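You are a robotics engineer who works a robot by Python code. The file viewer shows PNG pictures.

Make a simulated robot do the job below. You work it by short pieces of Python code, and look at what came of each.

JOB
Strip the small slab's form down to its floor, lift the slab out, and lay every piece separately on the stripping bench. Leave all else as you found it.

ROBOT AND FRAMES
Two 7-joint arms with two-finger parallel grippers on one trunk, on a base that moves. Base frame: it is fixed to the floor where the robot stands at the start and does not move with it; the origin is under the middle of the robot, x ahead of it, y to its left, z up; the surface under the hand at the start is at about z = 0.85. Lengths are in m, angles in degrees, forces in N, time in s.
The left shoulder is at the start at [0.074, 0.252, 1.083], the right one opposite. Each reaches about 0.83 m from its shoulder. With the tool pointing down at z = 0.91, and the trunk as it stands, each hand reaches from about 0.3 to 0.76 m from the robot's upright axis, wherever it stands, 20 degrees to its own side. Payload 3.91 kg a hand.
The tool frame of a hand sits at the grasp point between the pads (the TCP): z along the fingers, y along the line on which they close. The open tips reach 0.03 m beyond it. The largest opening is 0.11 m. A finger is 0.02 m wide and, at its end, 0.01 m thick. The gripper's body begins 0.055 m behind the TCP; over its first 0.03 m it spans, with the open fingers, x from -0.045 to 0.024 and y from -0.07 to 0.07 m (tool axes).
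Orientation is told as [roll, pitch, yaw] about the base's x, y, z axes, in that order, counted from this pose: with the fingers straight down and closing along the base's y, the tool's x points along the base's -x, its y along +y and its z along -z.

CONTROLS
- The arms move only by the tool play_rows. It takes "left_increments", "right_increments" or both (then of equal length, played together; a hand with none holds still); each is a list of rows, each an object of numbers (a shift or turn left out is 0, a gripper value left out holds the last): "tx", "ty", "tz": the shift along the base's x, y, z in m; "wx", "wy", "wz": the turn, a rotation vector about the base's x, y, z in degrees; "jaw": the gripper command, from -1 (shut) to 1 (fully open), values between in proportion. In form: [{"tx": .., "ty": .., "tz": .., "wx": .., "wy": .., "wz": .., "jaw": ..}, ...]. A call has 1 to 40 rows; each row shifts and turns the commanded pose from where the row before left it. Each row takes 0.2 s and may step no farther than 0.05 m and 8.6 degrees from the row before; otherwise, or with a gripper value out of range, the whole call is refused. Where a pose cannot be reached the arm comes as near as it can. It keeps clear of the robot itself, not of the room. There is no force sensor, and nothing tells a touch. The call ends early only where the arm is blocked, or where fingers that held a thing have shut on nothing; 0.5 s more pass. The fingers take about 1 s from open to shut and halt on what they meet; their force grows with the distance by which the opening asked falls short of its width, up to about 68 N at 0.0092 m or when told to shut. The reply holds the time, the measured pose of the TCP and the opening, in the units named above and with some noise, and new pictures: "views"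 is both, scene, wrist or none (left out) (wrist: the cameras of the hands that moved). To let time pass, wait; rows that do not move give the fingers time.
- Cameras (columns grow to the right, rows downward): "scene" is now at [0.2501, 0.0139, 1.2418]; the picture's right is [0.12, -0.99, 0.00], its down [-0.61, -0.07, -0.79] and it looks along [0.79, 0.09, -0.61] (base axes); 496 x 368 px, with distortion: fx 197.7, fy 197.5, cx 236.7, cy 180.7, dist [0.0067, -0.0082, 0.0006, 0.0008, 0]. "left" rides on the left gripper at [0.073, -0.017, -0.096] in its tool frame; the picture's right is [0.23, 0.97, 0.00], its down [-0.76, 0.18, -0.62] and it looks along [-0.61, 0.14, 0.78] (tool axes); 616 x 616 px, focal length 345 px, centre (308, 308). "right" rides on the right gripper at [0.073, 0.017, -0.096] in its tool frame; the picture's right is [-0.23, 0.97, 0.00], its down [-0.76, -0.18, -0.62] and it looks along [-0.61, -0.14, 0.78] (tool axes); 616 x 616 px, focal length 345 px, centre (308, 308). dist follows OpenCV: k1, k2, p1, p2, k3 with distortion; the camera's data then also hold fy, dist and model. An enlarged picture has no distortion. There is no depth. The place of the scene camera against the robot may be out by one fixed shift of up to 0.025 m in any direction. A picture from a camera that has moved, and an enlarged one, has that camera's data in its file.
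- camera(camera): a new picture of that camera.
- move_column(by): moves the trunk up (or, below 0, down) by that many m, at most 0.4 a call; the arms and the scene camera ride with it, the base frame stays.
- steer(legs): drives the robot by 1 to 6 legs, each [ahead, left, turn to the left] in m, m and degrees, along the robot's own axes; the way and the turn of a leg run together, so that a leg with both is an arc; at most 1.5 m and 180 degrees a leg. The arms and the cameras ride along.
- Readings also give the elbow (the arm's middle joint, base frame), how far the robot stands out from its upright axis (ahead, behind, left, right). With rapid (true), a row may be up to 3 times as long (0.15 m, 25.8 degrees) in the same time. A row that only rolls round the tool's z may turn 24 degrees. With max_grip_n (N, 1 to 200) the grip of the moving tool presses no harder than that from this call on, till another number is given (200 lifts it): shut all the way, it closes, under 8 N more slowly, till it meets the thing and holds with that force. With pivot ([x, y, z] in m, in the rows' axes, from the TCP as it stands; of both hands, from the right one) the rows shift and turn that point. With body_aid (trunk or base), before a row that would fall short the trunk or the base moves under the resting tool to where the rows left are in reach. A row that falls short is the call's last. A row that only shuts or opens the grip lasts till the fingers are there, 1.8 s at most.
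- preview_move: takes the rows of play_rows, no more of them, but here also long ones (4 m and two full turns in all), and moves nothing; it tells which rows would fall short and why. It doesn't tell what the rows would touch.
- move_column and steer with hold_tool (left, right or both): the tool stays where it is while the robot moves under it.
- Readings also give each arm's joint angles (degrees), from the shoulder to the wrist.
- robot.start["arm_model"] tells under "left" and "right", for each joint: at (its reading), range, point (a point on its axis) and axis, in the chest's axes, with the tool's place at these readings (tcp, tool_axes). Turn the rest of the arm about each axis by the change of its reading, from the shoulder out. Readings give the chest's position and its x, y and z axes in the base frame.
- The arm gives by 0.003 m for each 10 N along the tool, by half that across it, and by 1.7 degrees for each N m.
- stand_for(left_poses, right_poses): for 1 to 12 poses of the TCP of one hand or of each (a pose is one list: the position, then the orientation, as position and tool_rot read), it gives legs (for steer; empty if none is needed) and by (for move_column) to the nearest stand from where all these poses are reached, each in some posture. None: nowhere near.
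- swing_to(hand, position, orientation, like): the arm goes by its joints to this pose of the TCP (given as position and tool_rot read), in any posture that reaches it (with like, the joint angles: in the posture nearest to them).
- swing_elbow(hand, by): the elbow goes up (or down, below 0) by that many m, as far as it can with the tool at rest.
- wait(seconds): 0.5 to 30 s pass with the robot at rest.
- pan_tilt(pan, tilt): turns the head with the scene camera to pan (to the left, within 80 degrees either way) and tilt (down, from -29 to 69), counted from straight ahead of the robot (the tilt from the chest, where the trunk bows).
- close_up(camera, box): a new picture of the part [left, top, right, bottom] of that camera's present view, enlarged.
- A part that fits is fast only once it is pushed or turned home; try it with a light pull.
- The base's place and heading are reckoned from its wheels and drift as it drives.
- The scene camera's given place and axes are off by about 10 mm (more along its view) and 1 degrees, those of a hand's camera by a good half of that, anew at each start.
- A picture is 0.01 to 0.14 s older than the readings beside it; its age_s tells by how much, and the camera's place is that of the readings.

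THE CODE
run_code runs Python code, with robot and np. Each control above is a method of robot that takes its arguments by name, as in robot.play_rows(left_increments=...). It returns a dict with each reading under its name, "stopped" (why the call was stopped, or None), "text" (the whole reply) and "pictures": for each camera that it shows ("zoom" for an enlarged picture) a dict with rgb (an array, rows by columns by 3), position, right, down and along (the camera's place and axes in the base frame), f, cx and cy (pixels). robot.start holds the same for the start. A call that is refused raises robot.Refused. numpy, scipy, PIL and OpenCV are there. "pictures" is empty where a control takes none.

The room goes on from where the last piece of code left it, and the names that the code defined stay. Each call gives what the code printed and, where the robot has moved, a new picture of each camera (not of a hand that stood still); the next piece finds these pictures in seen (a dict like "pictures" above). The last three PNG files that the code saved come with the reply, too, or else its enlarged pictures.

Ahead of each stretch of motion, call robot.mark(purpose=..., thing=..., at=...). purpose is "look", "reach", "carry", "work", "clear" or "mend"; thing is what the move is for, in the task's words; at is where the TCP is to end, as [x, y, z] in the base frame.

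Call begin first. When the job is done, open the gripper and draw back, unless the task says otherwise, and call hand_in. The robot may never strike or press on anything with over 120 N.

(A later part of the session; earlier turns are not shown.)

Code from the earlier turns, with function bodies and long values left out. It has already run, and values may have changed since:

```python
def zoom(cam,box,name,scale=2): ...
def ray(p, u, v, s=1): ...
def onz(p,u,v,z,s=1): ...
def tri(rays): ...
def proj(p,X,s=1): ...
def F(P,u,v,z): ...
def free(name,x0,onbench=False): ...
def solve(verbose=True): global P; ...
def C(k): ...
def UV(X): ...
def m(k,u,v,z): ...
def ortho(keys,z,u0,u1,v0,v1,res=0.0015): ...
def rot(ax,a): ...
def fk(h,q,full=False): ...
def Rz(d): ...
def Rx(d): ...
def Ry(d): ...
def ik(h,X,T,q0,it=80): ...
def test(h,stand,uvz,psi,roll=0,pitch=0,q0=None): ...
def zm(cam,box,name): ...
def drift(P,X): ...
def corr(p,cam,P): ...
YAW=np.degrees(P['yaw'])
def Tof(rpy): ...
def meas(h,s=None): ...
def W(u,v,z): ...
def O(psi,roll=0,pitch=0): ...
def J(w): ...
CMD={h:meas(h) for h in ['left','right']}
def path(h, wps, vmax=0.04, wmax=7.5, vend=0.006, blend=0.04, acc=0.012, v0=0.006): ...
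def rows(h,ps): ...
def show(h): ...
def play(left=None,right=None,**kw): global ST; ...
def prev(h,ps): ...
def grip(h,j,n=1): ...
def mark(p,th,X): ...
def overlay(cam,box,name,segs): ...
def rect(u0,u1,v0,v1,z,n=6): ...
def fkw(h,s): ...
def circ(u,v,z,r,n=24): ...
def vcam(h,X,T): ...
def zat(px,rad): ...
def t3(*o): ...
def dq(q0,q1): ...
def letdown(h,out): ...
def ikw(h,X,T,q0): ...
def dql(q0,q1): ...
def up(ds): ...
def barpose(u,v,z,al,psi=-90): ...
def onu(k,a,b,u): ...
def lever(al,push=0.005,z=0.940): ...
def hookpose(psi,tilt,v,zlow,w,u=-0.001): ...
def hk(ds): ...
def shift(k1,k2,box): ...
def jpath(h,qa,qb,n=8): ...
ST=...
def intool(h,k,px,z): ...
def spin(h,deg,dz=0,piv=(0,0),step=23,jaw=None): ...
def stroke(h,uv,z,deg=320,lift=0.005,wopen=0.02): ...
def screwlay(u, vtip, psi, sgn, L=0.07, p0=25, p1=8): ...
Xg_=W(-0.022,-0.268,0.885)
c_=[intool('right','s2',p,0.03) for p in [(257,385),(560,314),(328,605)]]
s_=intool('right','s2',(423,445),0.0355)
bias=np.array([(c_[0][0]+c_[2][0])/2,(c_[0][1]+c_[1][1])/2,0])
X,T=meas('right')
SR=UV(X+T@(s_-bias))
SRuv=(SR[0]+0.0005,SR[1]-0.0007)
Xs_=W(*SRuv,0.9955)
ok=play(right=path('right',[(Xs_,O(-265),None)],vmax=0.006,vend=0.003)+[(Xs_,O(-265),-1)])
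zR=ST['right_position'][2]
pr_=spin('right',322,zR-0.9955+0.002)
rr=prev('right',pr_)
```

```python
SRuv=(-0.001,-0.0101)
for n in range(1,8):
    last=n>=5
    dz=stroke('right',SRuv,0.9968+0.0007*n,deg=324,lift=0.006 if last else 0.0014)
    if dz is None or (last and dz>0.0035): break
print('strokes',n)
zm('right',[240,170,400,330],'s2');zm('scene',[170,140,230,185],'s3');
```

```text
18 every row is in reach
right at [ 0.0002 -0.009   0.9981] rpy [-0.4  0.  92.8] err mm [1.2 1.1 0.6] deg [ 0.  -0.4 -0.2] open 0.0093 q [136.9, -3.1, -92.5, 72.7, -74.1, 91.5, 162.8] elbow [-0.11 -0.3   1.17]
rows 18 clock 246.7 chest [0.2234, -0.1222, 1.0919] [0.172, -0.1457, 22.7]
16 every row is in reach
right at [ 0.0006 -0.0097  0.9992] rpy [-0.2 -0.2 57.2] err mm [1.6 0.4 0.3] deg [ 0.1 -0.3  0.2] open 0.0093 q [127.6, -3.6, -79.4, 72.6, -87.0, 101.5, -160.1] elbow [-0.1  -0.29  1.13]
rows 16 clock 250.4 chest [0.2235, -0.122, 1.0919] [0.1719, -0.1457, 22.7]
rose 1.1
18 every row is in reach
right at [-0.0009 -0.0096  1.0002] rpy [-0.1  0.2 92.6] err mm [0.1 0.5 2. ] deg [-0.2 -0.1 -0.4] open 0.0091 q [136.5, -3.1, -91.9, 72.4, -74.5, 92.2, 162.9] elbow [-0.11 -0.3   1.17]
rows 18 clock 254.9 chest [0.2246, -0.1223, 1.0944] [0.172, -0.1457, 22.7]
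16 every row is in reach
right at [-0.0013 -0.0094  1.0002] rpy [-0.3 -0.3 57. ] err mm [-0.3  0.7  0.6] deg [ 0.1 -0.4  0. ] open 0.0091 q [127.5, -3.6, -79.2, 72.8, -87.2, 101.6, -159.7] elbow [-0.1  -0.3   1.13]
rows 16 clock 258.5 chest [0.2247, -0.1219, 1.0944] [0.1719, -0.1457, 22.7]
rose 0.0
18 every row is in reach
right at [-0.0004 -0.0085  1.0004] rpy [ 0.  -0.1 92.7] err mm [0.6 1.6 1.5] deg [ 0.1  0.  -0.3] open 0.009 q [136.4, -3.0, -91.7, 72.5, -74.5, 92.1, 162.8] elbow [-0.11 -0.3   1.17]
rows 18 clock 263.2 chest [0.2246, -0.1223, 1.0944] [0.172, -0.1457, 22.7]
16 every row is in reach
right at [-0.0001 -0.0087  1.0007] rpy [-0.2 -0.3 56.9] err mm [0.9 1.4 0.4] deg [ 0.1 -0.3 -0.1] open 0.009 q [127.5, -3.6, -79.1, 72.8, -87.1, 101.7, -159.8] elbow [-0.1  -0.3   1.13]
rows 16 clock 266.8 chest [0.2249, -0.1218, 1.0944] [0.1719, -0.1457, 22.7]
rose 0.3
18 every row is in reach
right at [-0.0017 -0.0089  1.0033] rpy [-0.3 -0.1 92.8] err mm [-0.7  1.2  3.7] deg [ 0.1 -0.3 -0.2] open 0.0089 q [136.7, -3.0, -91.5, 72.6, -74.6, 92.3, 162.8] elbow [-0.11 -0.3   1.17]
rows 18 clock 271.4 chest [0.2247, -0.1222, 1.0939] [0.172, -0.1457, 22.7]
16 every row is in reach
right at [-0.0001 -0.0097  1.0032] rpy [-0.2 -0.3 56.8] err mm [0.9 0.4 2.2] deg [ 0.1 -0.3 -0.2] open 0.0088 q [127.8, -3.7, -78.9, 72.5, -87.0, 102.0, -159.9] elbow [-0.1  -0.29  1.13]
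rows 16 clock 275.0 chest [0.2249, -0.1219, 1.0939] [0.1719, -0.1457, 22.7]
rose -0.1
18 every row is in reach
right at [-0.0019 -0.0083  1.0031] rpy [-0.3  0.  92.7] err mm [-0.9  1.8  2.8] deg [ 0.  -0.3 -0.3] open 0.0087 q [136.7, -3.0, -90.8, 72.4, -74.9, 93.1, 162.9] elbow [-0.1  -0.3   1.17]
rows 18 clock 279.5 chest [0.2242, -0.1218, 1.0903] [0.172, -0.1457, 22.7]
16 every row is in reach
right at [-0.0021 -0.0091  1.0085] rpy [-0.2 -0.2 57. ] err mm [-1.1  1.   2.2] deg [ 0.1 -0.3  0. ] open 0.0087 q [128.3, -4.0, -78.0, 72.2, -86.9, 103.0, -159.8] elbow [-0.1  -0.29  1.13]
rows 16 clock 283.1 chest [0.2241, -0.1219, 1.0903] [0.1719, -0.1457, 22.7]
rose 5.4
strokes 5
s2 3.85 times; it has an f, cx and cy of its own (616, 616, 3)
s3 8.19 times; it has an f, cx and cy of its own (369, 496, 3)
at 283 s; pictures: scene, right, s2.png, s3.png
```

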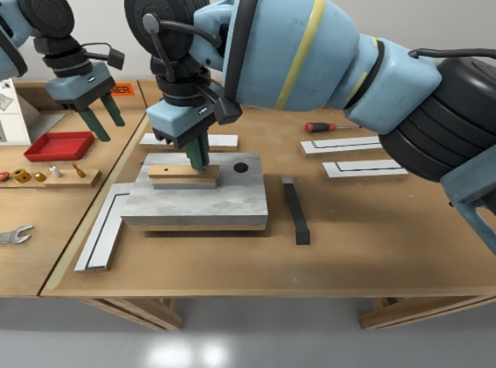

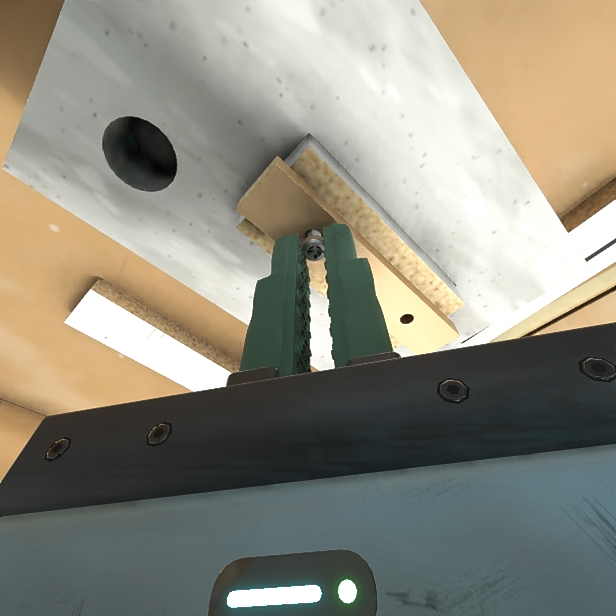

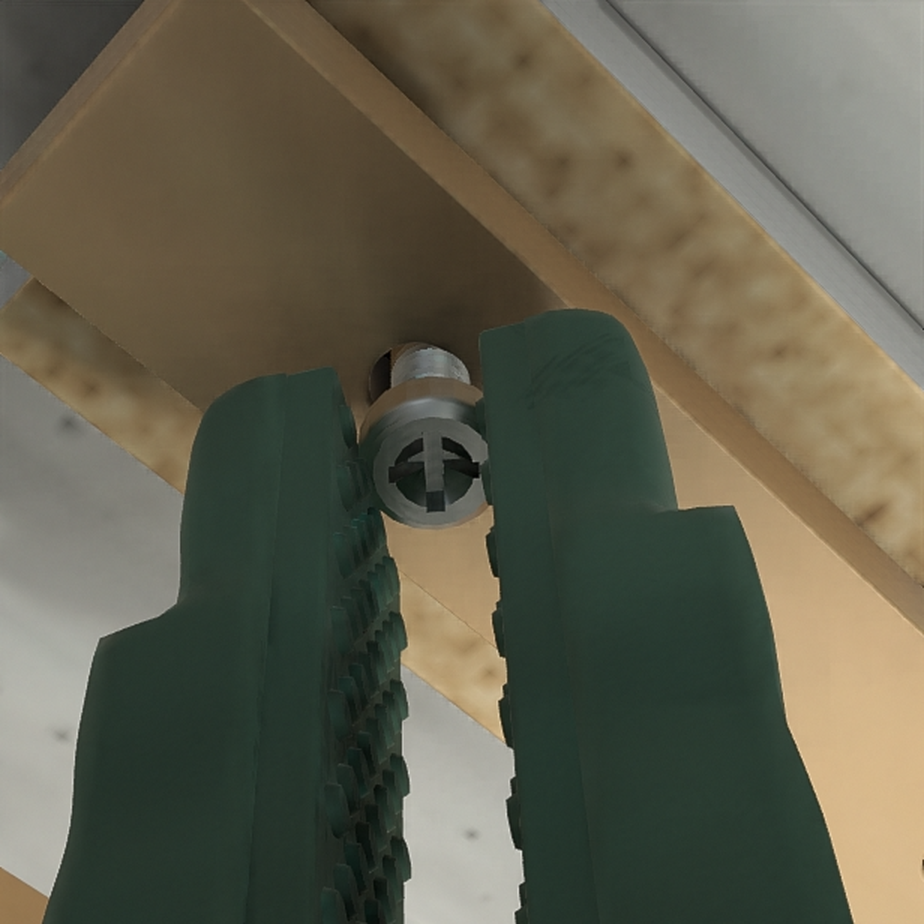

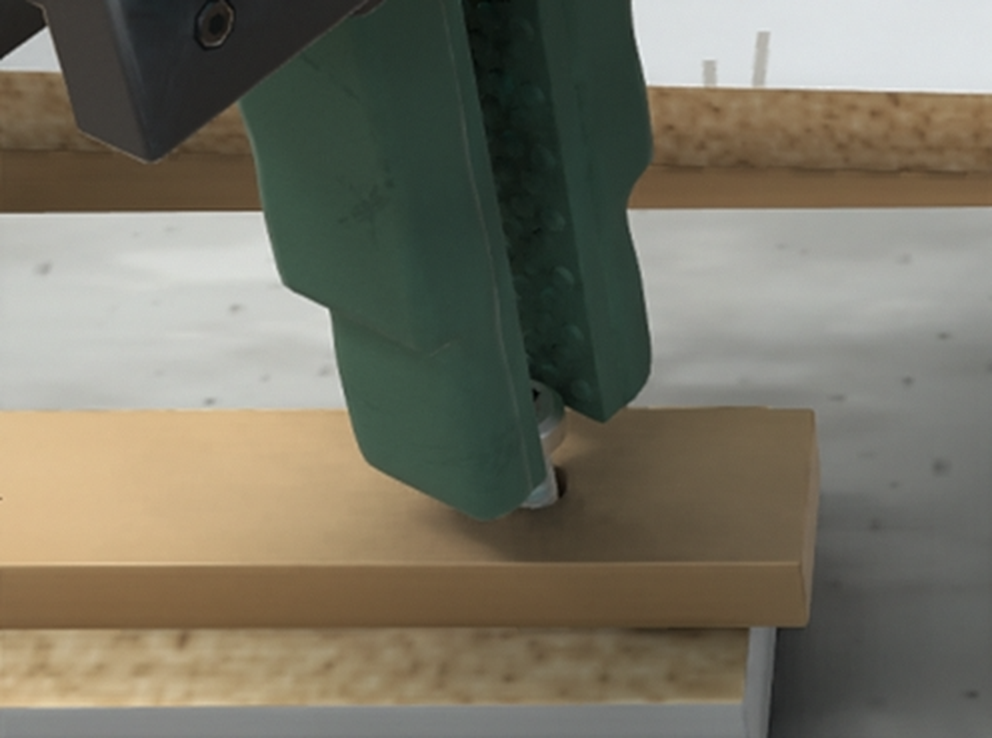

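```python
X,T=CMD['right']
sl=screwlay(0.148,-0.115,-90,-1,p0=32,p1=10)
pr_=path('right',[(X+[0,0,0.09]+Rz(YAW)@[0.0005,-0.0005,0],None,None),(W(0.135,-0.17,1.04),O(-85,0,28),None),(sl[0][0]+[0,0,0.02],sl[0][1],None)],vmax=0.03,blend=0.012,acc=0.005)
rr=prev('right',pr_);print(np.array([UV(x+t@[0,0,0.1]) for x,t,j in pr_]).round(3)[:16])
mark('carry',"block-out's second screw",sl[-1][0])
if 'every row' in rr['text']: play(right=pr_)
zm('right',[200,100,420,320],'s2');
```

```text
31 every row is in reach
[[-0.001 -0.01   0.915]
 [-0.001 -0.01   0.927]
 [-0.001 -0.01   0.945]
 [-0.001 -0.01   0.967]
 [-0.    -0.011  0.992]
 [ 0.003 -0.017  0.994]
 [ 0.007 -0.024  0.991]
 [ 0.011 -0.031  0.988]
 [ 0.016 -0.037  0.986]
 [ 0.02  -0.042  0.983]
 [ 0.025 -0.048  0.981]
 [ 0.03  -0.053  0.979]
 [ 0.036 -0.059  0.977]
 [ 0.042 -0.064  0.974]
 [ 0.049 -0.069  0.972]
 [ 0.055 -0.074  0.97 ]]
right at [ 0.1463 -0.1663  0.9551] rpy [ -0.1  32.1 -90.4] err mm [-1.7  1.1  1.6] deg [ 0.1  0.1 -0.3] open 0.0087 q [122.6, 22.3, -86.1, 62.9, -65.9, 73.9, -51.7] elbow [-0.11 -0.45  1.09]
rows 31 clock 289.6 chest [0.2241, -0.1215, 1.092] [0.1719, -0.1457, 22.7]
s2 2.80 times; it has an f, cx and cy of its own (616, 616, 3)
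at 290 s; pictures: scene, right, s2.png
```

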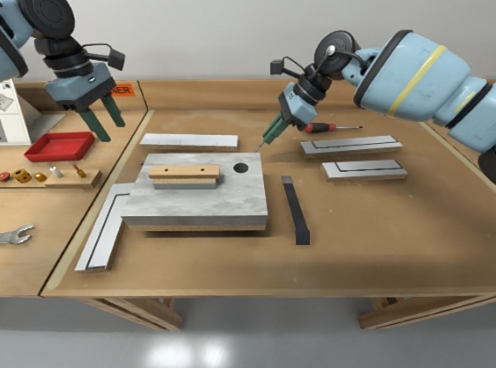

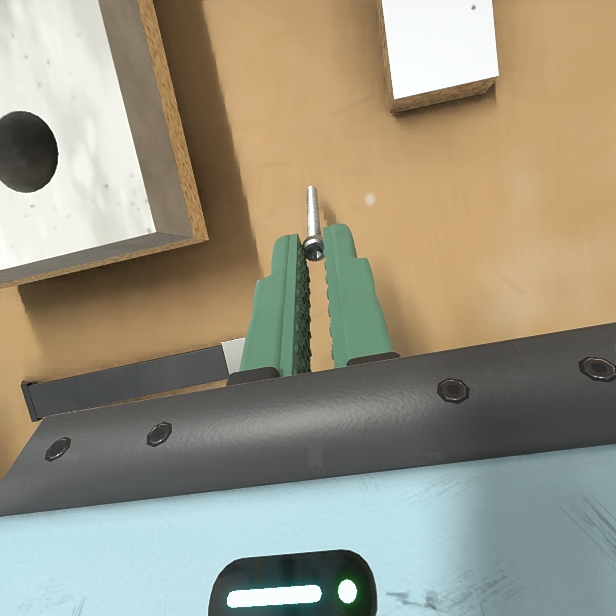

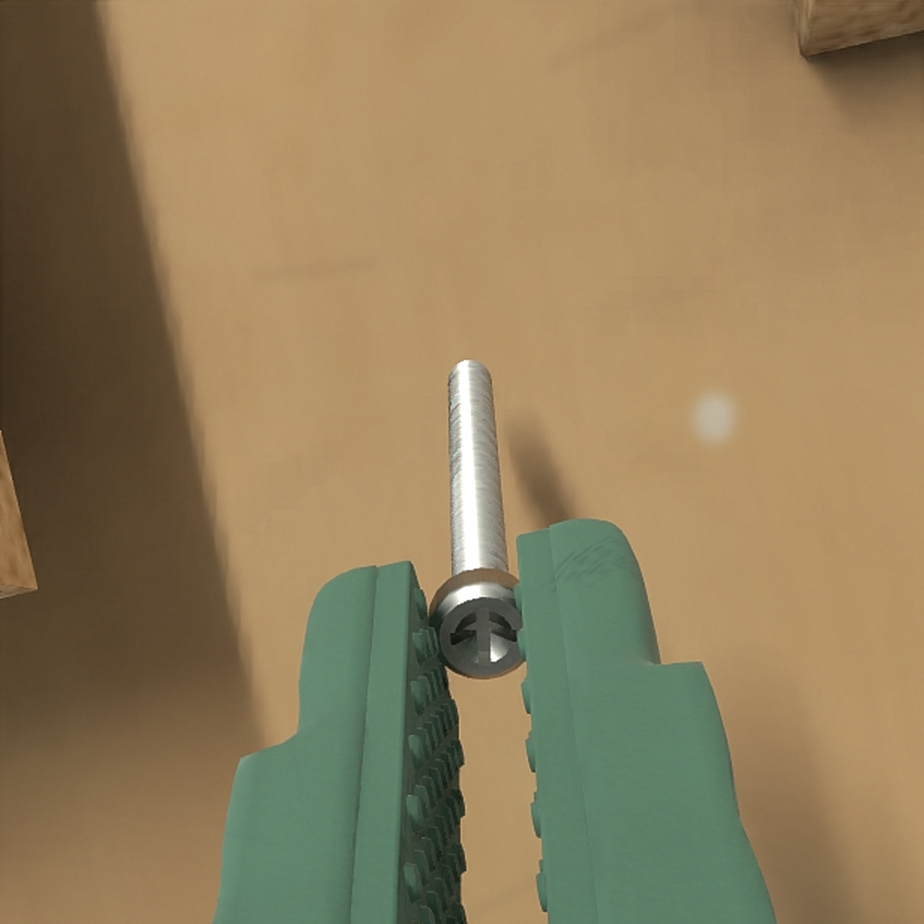

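```python
show('right'); show('left')
for p in sl: print(np.round(UV(p[0]),4))
zm('scene',[0,0,496,368],'s0')
```

```text
right at [ 0.1463 -0.1663  0.9551] rpy [ -0.1  32.1 -90.4] err mm [-1.7  1.1  1.6] deg [ 0.1  0.1 -0.3] open 0.0087 q [122.6, 22.3, -86.1, 62.9, -65.9, 73.9, -51.7] elbow [-0.11 -0.45  1.09]
left at [0.1184 0.2113 1.0019] rpy [ 0.   4.9 80.2] err mm [-1.6  1.3  1.9] deg [ 0.1 -0.   0.2] open 0.0502 q [-41.8, 140.2, 79.6, 69.2, 106.6, -93.5, 109.4] elbow [-0.16  0.35  1.16]
[ 0.148  -0.1675  0.9335]
[ 0.148  -0.1751  0.9283]
[ 0.148  -0.1814  0.9216]
[ 0.148  -0.1862  0.9134]
[ 0.148  -0.1893  0.9042]
[ 0.148  -0.1906  0.894 ]
[ 0.148  -0.19    0.8834]
s0 0.96 times; it has an f, cx and cy of its own (369, 496, 3)
at 290 s; pictures: s0.png
```

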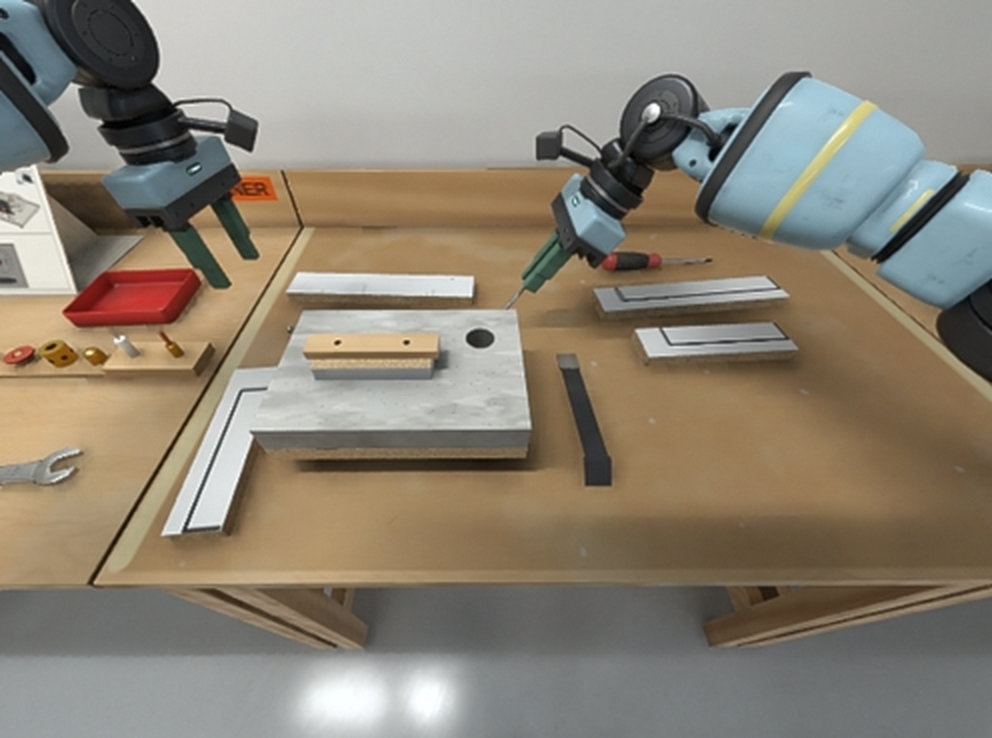

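```python
pr_=path('right',sl,vmax=0.012,wmax=5,vend=0.004,blend=0.004); play(right=pr_,max_grip_n=20)
```

```text
STOPPED clock: 292.0
left_position: [0.6194, 0.3783, 1.0018]
left_tool_rot: [0.0, 4.9, 103.3]
left_opening: 0.0502
left_joint angles: [-41.9, 140.2, 79.6, 69.2, 106.6, -93.5, 109.4]
left_elbow: [0.3096, 0.3936, 1.1624]
right_position: [0.8037, 0.0217, 0.8904]
right_tool_rot: [0.0, 10.0, -67.0]
right_opening: 0.0
right_joint angles: [124.0, 16.0, -96.6, 59.3, -77.1, 79.7, -47.8]
right_elbow: [0.6661, -0.2789, 1.097]
right joints allow a turn about the tool's z of: [220.0, -120.0]
trunk travel left (down, up): [-0.345, 0.169]
robot x, y, heading: [0.172, -0.1457, 22.7]
stands out: [0.703, 0.307, 0.513, 0.387]
chest position: [0.224, -0.1215, 1.092]
chest axes: [[0.7885, 0.3346, -0.516], [-0.3907, 0.9205, 0.0], [0.475, 0.2016, 0.8566]]
head pan, tilt: [0.0, 48.0]
stopped in row 8 (right hand): the held thing left the tool; the commanded pose is now the measured one
right at [ 0.1483 -0.1889  0.8904] rpy [  0.   10.  -90.1] err mm [0.3 1.1 7. ] deg [ 0.  -0.  -0.1] open 0.0 q [124.0, 16.0, -96.6, 59.3, -77.1, 79.7, -47.8] elbow [-0.1  -0.41  1.1 ]
rows 8 clock 292.0 chest [0.224, -0.1215, 1.092] [0.172, -0.1457, 22.7]
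at 292 s; pictures: scene, right
```

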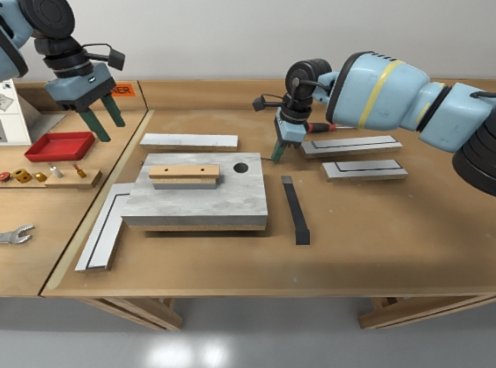

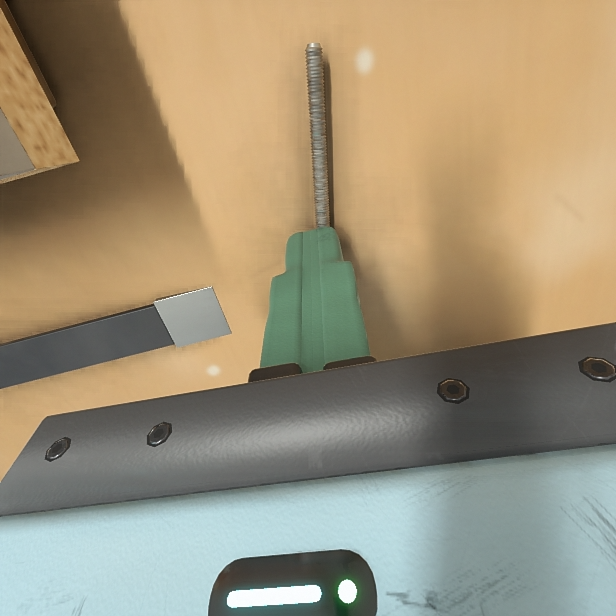

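```python
CMD['right']=meas('right')
zm('scene',[135,145,235,205],'s1')
zm('left',[0,0,616,616],'l1')
```

```text
s1 4.96 times; it has an f, cx and cy of its own (369, 496, 3)
l1 1.00 times; it has an f, cx and cy of its own (616, 616, 3)
at 292 s; pictures: s1.png, l1.png
```

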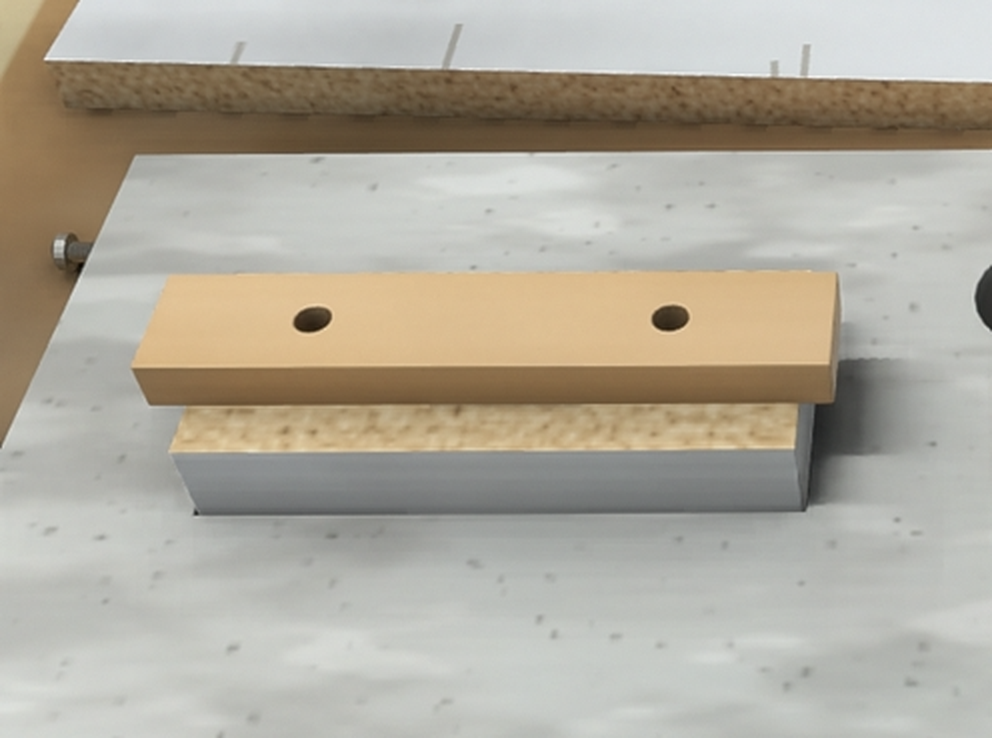

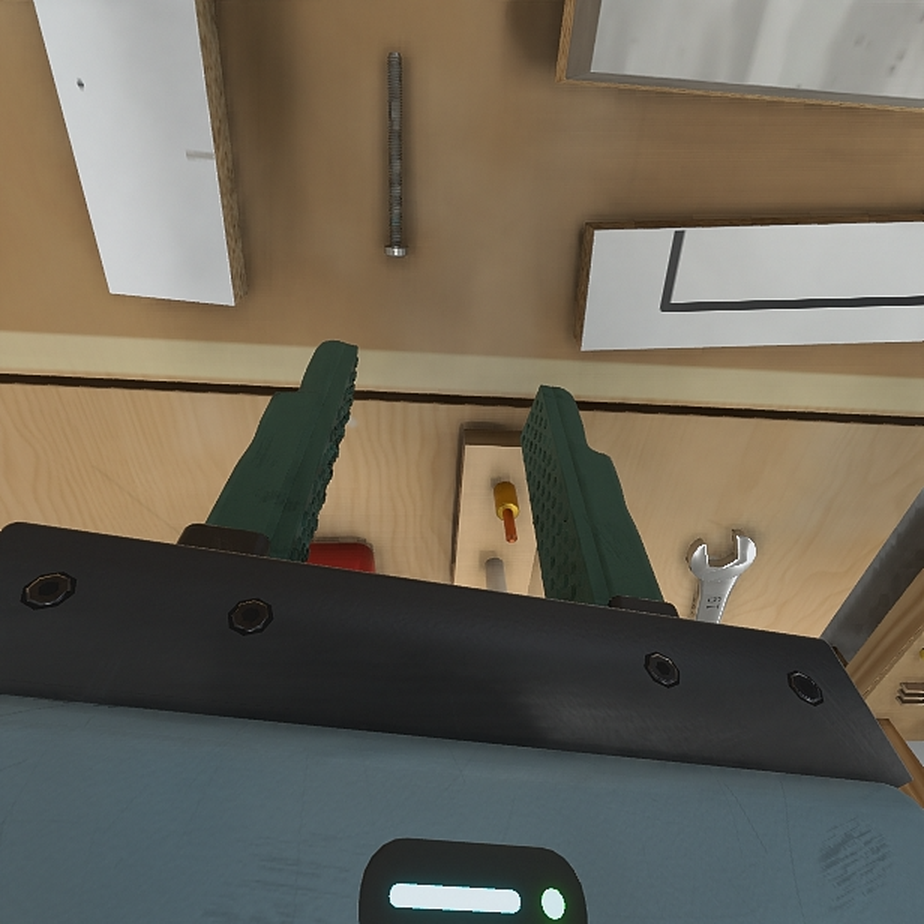

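```python
Xb=W(0,0.025,0.987)
mark('reach','block-out of the form',Xb)
T=O(-90)
pr_=path('right',[(W(0.148,-0.19,0.93),None,None),(W(0.12,-0.15,1.03),T,J(0.045)),(W(0.0,0.025,1.04),T,None),(W(0,0.025,1.008),T,None)])
rr=prev('right',pr_)
if 'every row' in rr['text']: play(right=pr_,max_grip_n=200)
overlay('right',[108,58,508,458],'r1',rect(-0.0125,0.0125,-0.042,0.0915,0.966))
```

```text
14 every row is in reach
right at [-0.0019  0.0245  1.0064] rpy [  0.3   0.  -90.2] err mm [-1.9 -0.5 -1.6] deg [-0.  -0.3 -0.2] open 0.0443 q [134.8, -9.7, -87.5, 64.0, -78.1, 95.9, -15.2] elbow [-0.11 -0.26  1.16]
rows 14 clock 295.9 chest [0.2239, -0.1213, 1.0917] [0.1719, -0.1457, 22.7]
r1 1.54 times; it has an f, cx and cy of its own (616, 616, 3)
at 296 s; pictures: scene, right, r1.png
```

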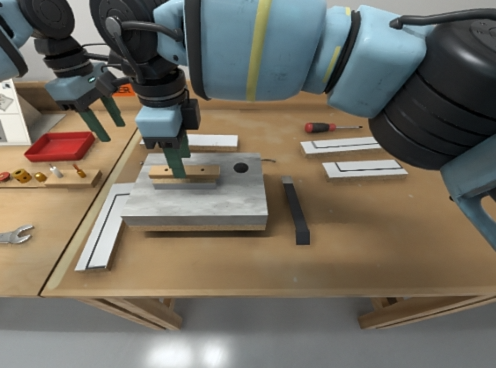

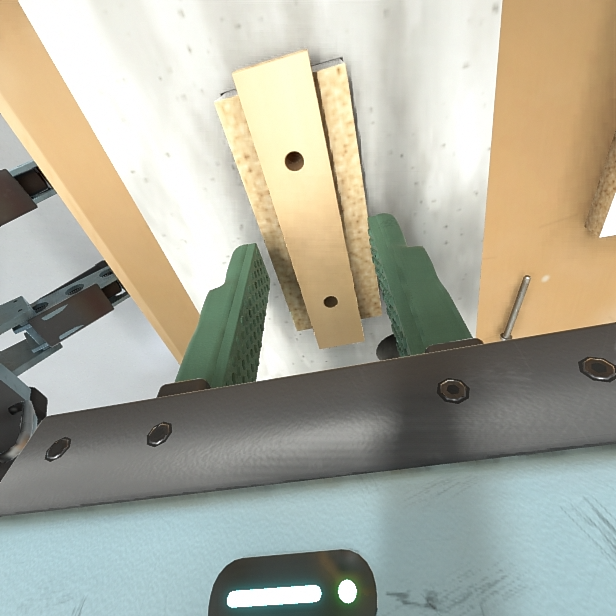

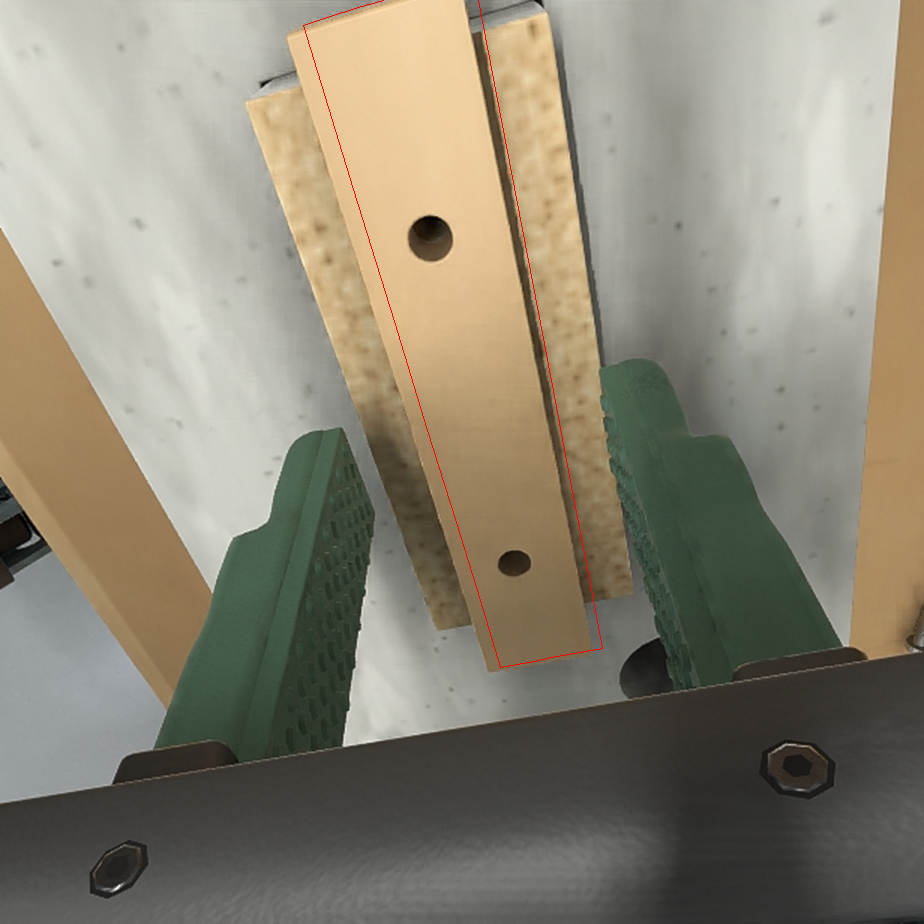

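```python
play(right=path('right',[(W(0,0.025,0.9875),None,None)],vmax=0.012,vend=0.004))
play(right=grip('right',-1))
mark('work','block-out of the form',W(0,0.025,1.04))
play(right=path('right',[(W(0,0.025,1.0045),None,None)],vmax=0.004,vend=0.003,v0=0.003))
zm('scene',[135,135,235,210],'s1')
```

```text
right at [-0.0004  0.0259  0.9873] rpy [  0.3   0.1 -90.3] err mm [-0.4  0.9 -0.2] deg [ 0.1 -0.3 -0.3] open 0.0443 q [133.0, -9.3, -88.6, 65.4, -79.2, 94.2, -14.5] elbow [-0.11 -0.26  1.15]
rows 3 clock 296.7 chest [0.224, -0.1215, 1.0917] [0.1719, -0.1457, 22.7]
right at [-0.0005  0.026   0.9873] rpy [  0.3   0.1 -90.3] err mm [-0.5  1.  -0.2] deg [ 0.1 -0.3 -0.3] open 0.0244 q [133.0, -9.3, -88.6, 65.4, -79.2, 94.2, -14.5] elbow [-0.11 -0.26  1.15]
rows 1 clock 297.3 chest [0.224, -0.1215, 1.0917] [0.1719, -0.1457, 22.7]
right at [-0.0008  0.0253  1.004 ] rpy [  0.3   0.1 -90.2] err mm [-0.8  0.3 -0.5] deg [ 0.1 -0.3 -0.2] open 0.0244 q [134.4, -9.6, -87.6, 64.4, -78.3, 95.7, -15.0] elbow [-0.11 -0.26  1.16]
rows 5 clock 298.6 chest [0.224, -0.1215, 1.0917] [0.1719, -0.1457, 22.7]
s1 4.92 times; it has an f, cx and cy of its own (369, 496, 3)
at 299 s; pictures: scene, right, s1.png
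```

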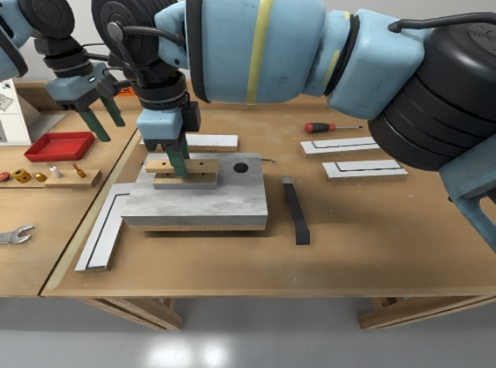

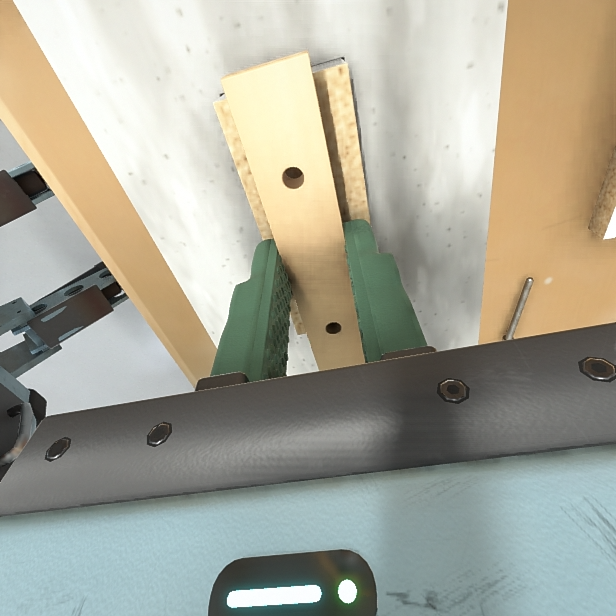

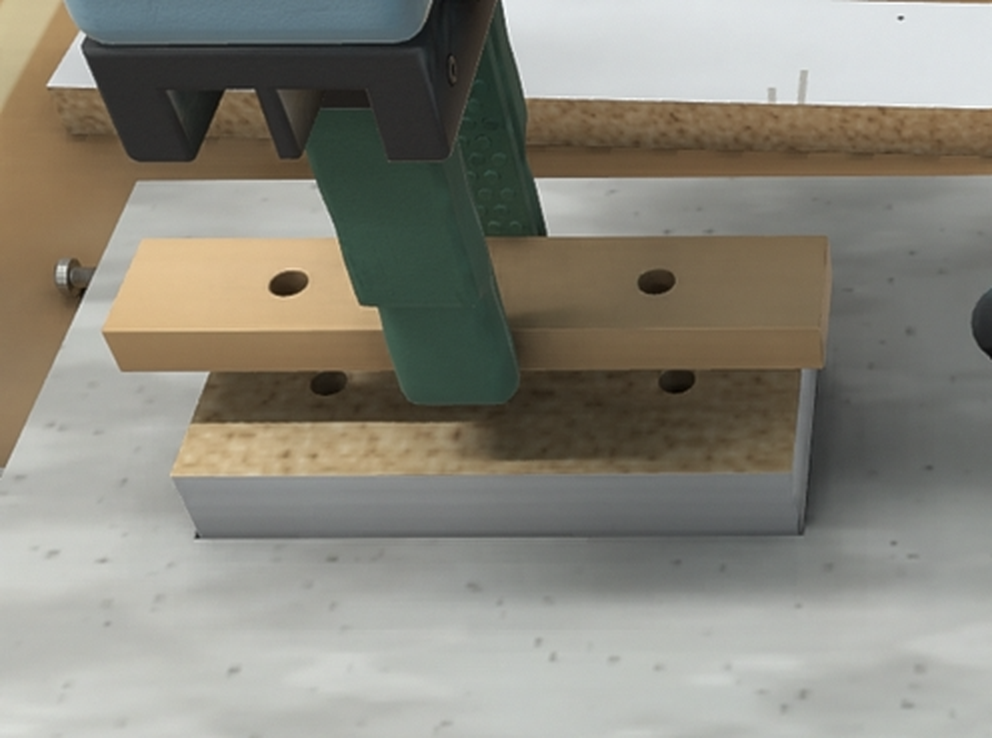

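```python
Xp=W(0.095,-0.635,0.8825)
mark('carry','batten of the form',Xp)
pr_=path('right',[(W(0,0.015,1.03),None,None),(W(0.05,-0.3,1.03),None,None),(W(0.095,-0.635,0.97),None,None),(W(0.095,-0.635,0.91),None,None)],vmax=0.045,blend=0.06)
rr=prev('right',pr_)
if 'every row' in rr['text']: play(right=pr_)
```

```text
21 every row is in reach
right at [ 0.0932 -0.6335  0.9096] rpy [  0.3   0.1 -90.2] err mm [-1.8  1.5 -0.4] deg [ 0.1 -0.3 -0.2] open 0.0244 q [124.0, 56.2, -91.5, 56.7, -89.0, 91.4, -89.3] elbow [-0.21 -0.6   1.09]
rows 21 clock 303.3 chest [0.2239, -0.1215, 1.092] [0.1719, -0.1457, 22.7]
at 303 s; pictures: scene, right
```

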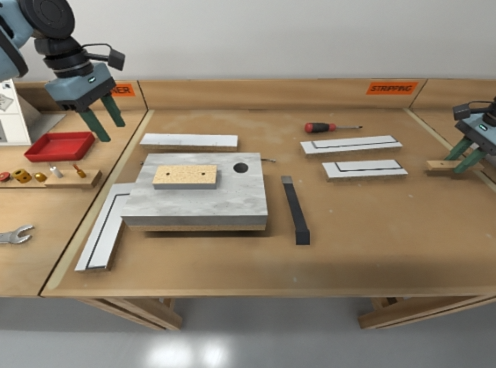

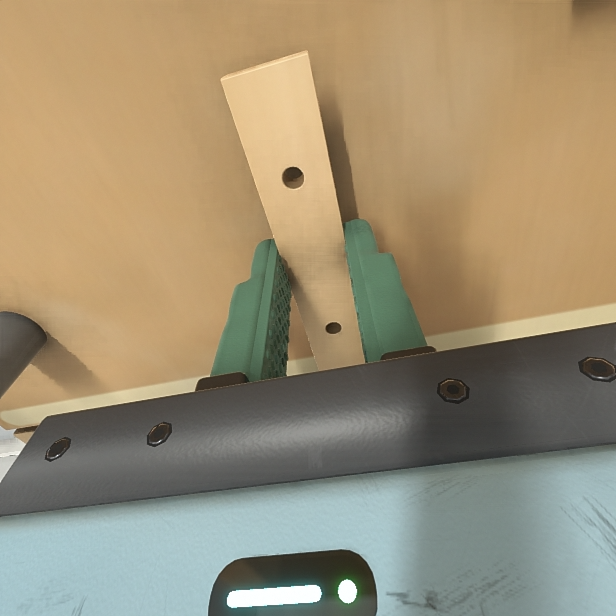

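```python
zm('right',[0,0,616,616],'r1')
for p in [(440,327),(600,297),(180,380),(45,333),(10,313)]:
    print(p,m('r1',p[0]*1.5,p[1]*1.5,0.85))
```

```text
r1 1.00 times; it has an f, cx and cy of its own (616, 616, 3)
(440, 327) [ 0.1514 -0.7198  0.85  ]
(600, 297) [ 0.2411 -0.7194  0.85  ]
(180, 380) [-0.024  -0.7246  0.85  ]
(45, 333) [-0.0822 -0.6637  0.85  ]
(10, 313) [-0.0906 -0.6453  0.85  ]
at 303 s; pictures: r1.png
```

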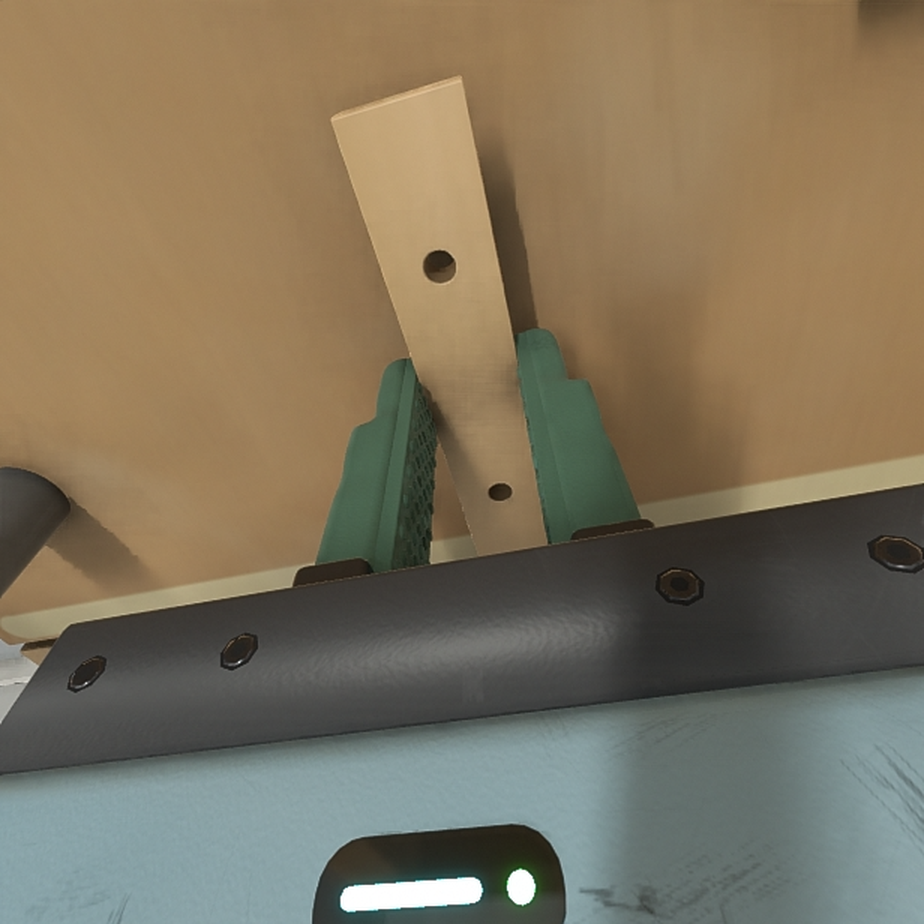

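```python
play(right=path('right',[(W(0.097,-0.633,0.8825),None,None)],vmax=0.012,vend=0.003))
mark('clear','batten of the form',W(0.097,-0.633,0.95))
play(right=grip('right',J(0.045)))
Xb=W(-0.0005,0.025,0.9705)
mark('reach','block-out of the form',Xb)
pr_=path('right',[(W(0.097,-0.633,0.96),None,None),(W(0.05,-0.3,1.03),None,J(0.072)),(W(0,0.025,1.03),None,None),(W(0,0.025,0.995),None,None)],vmax=0.045,blend=0.05)
rr=prev('right',pr_)
if 'every row' in rr['text']: play(right=pr_)
overlay('right',[108,8,508,408],'r1',rect(-0.025,0.025,-0.035,0.085,0.955))
```

```text
right at [ 0.0954 -0.6335  0.8826] rpy [  0.3   0.1 -90.3] err mm [-1.6 -0.5  0.1] deg [ 0.1 -0.3 -0.3] open 0.0244 q [121.0, 55.7, -91.6, 56.0, -89.0, 88.4, -89.4] elbow [-0.21 -0.6   1.08]
rows 3 clock 304.4 chest [0.2239, -0.1215, 1.092] [0.1719, -0.1457, 22.7]
right at [ 0.0954 -0.6335  0.8826] rpy [  0.3   0.1 -90.3] err mm [-1.6 -0.5  0.1] deg [ 0.1 -0.3 -0.3] open 0.0444 q [121.0, 55.7, -91.6, 56.0, -89.0, 88.4, -89.4] elbow [-0.21 -0.6   1.08]
rows 1 clock 304.9 chest [0.2239, -0.1215, 1.092] [0.1719, -0.1457, 22.7]
22 every row is in reach
right at [-0.0016  0.0245  0.9939] rpy [  0.3  -0.1 -90. ] err mm [-1.6 -0.5 -1.1] deg [-0.1 -0.3  0. ] open 0.0705 q [133.6, -9.4, -88.3, 65.1, -78.9, 94.9, -15.0] elbow [-0.11 -0.26  1.15]
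rows 22 clock 309.8 chest [0.2239, -0.1216, 1.0921] [0.1719, -0.1457, 22.7]
r1 1.54 times; it has an f, cx and cy of its own (616, 616, 3)
at 310 s; pictures: scene, right, r1.png
```

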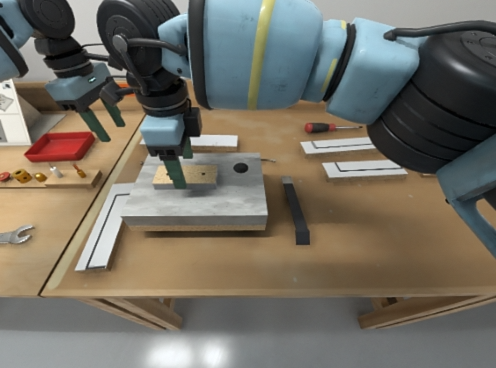

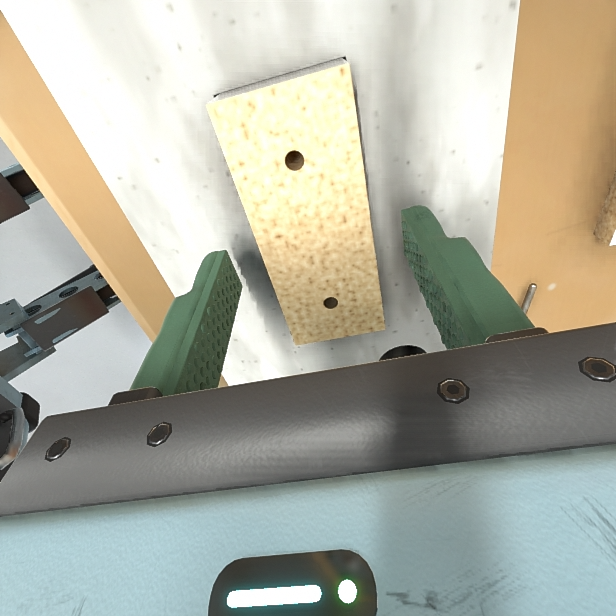

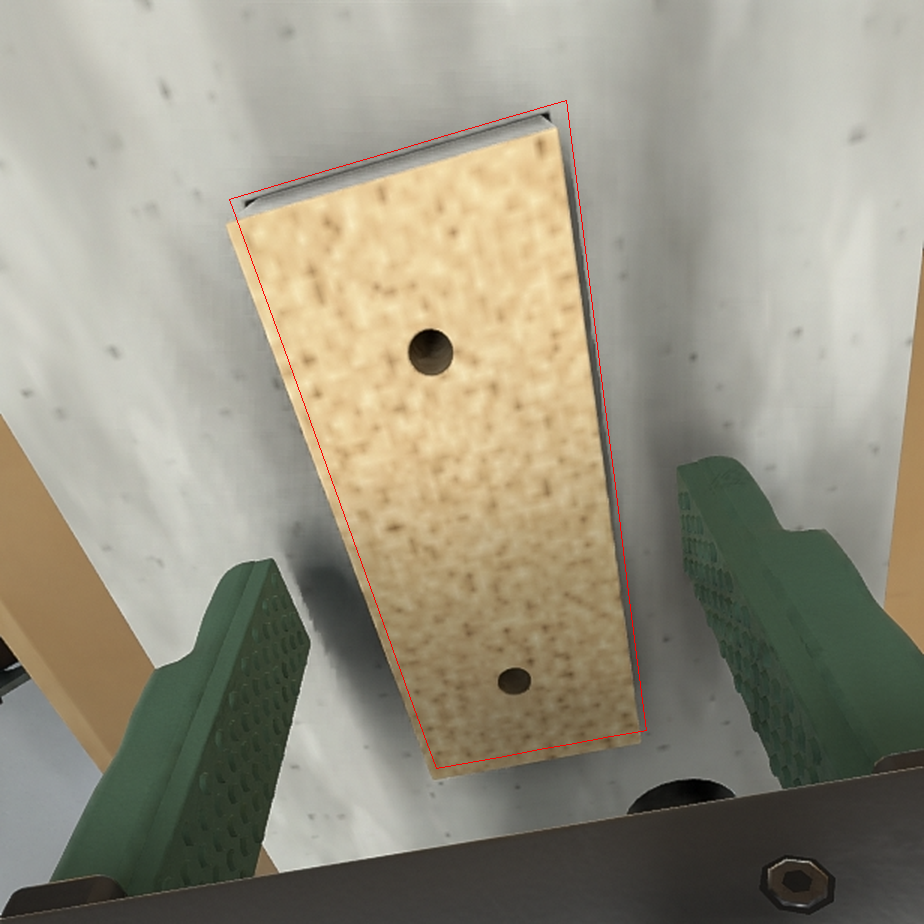

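```python
play(right=path('right',[(W(-0.001,0.0215,0.9705),None,None)],vmax=0.012,vend=0.004))
play(right=grip('right',-1))
mark('work','block-out of the form',W(-0.001,0.0215,1.03))
play(right=path('right',[(W(-0.001,0.0215,0.9875),None,None)],vmax=0.003,vend=0.003,v0=0.003))
zm('scene',[110,135,280,245],'s1')
```

```text
right at [-0.0023  0.0215  0.9698] rpy [  0.3  -0.1 -90. ] err mm [-1.3  0.  -0.7] deg [-0.1 -0.3  0. ] open 0.0705 q [131.4, -8.4, -89.7, 67.6, -80.3, 92.8, -13.9] elbow [-0.11 -0.27  1.14]
rows 3 clock 310.8 chest [0.224, -0.1215, 1.0921] [0.1719, -0.1457, 22.7]
right at [0.0001 0.0213 0.9694] rpy [  0.4  -0.1 -90.1] err mm [ 1.1 -0.2 -1.1] deg [-0.1 -0.4 -0.1] open 0.0492 q [131.5, -8.4, -89.7, 67.5, -80.4, 92.7, -14.0] elbow [-0.11 -0.27  1.14]
rows 1 clock 311.9 chest [0.2241, -0.1214, 1.0921] [0.1719, -0.1457, 22.7]
right at [-0.0015  0.0213  0.9873] rpy [  0.2   0.2 -90.1] err mm [-0.5 -0.2 -0.2] deg [ 0.2 -0.2 -0.1] open 0.0492 q [132.8, -8.3, -88.5, 66.9, -79.5, 94.1, -14.3] elbow [-0.11 -0.27  1.15]
rows 6 clock 313.4 chest [0.2241, -0.1214, 1.0921] [0.1719, -0.1457, 22.7]
s1 2.92 times; it has an f, cx and cy of its own (369, 496, 3)
at 313 s; pictures: scene, right, s1.png
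```

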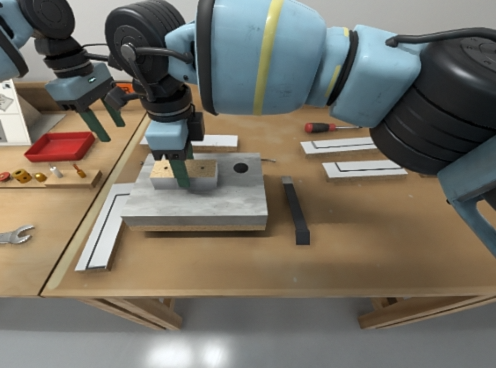

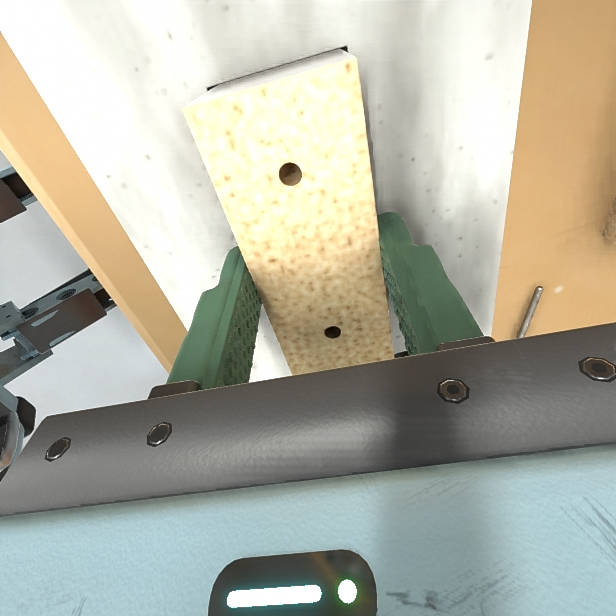

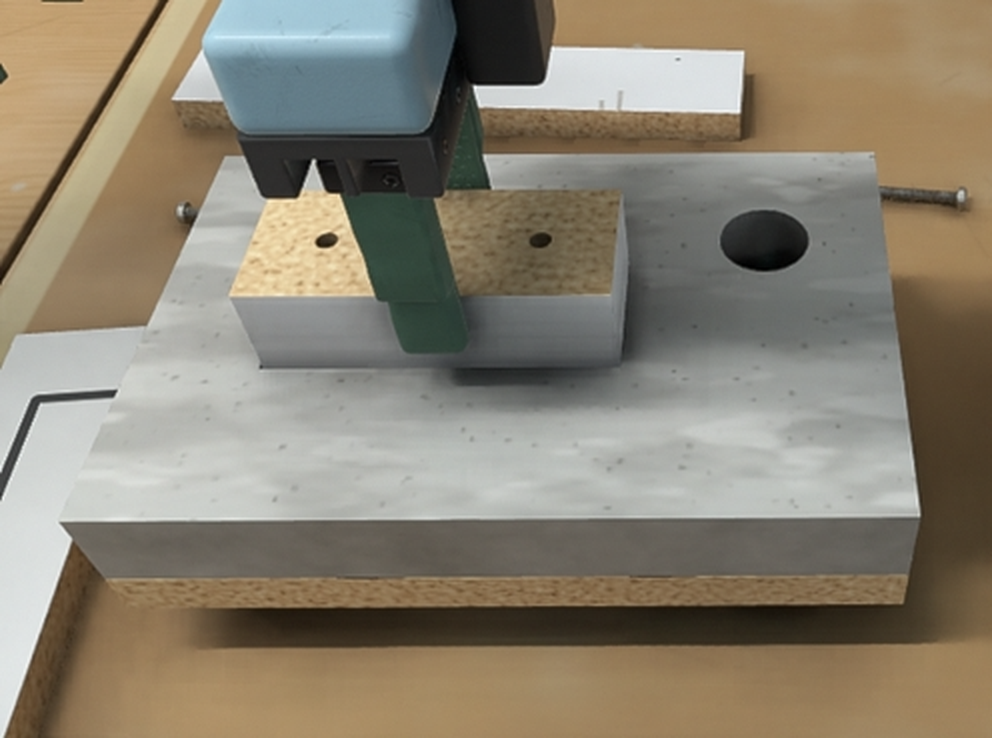

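```python
Xp=W(0.002,-0.645,0.9174)
mark('carry','block-out of the form',Xp)
p1=path('right',[(W(-0.001,0.0215,1.012),None,None)],vmax=0.009,vend=0.009,v0=0.004)
sv=CMD['right'];CMD['right']=(p1[-1][0],p1[-1][1])
p2=path('right',[(W(-0.001,0.0215,1.055),None,None),(W(0.0,-0.3,1.05),None,None),(W(0.002,-0.645,1.0),None,None),(W(0.002,-0.645,0.935),None,None)],vmax=0.045,blend=0.04,v0=0.009)
CMD['right']=sv
rr=prev('right',p1+p2)
if 'every row' in rr['text']: play(right=p1+p2)
zm('scene',[110,135,280,245],'s1')
```

```text
24 every row is in reach
right at [ 0.0018 -0.6456  0.9344] rpy [  0.1   0.1 -90.1] err mm [-0.2 -0.6 -0.6] deg [ 0.1 -0.1 -0.1] open 0.0492 q [124.3, 74.2, -86.6, 82.2, -89.9, 96.5, -82.1] elbow [-0.31 -0.66  1.09]
rows 24 clock 318.7 chest [0.2242, -0.1215, 1.0917] [0.1719, -0.1457, 22.7]
s1 2.92 times; it has an f, cx and cy of its own (369, 496, 3)
at 319 s; pictures: scene, right, s1.png
```

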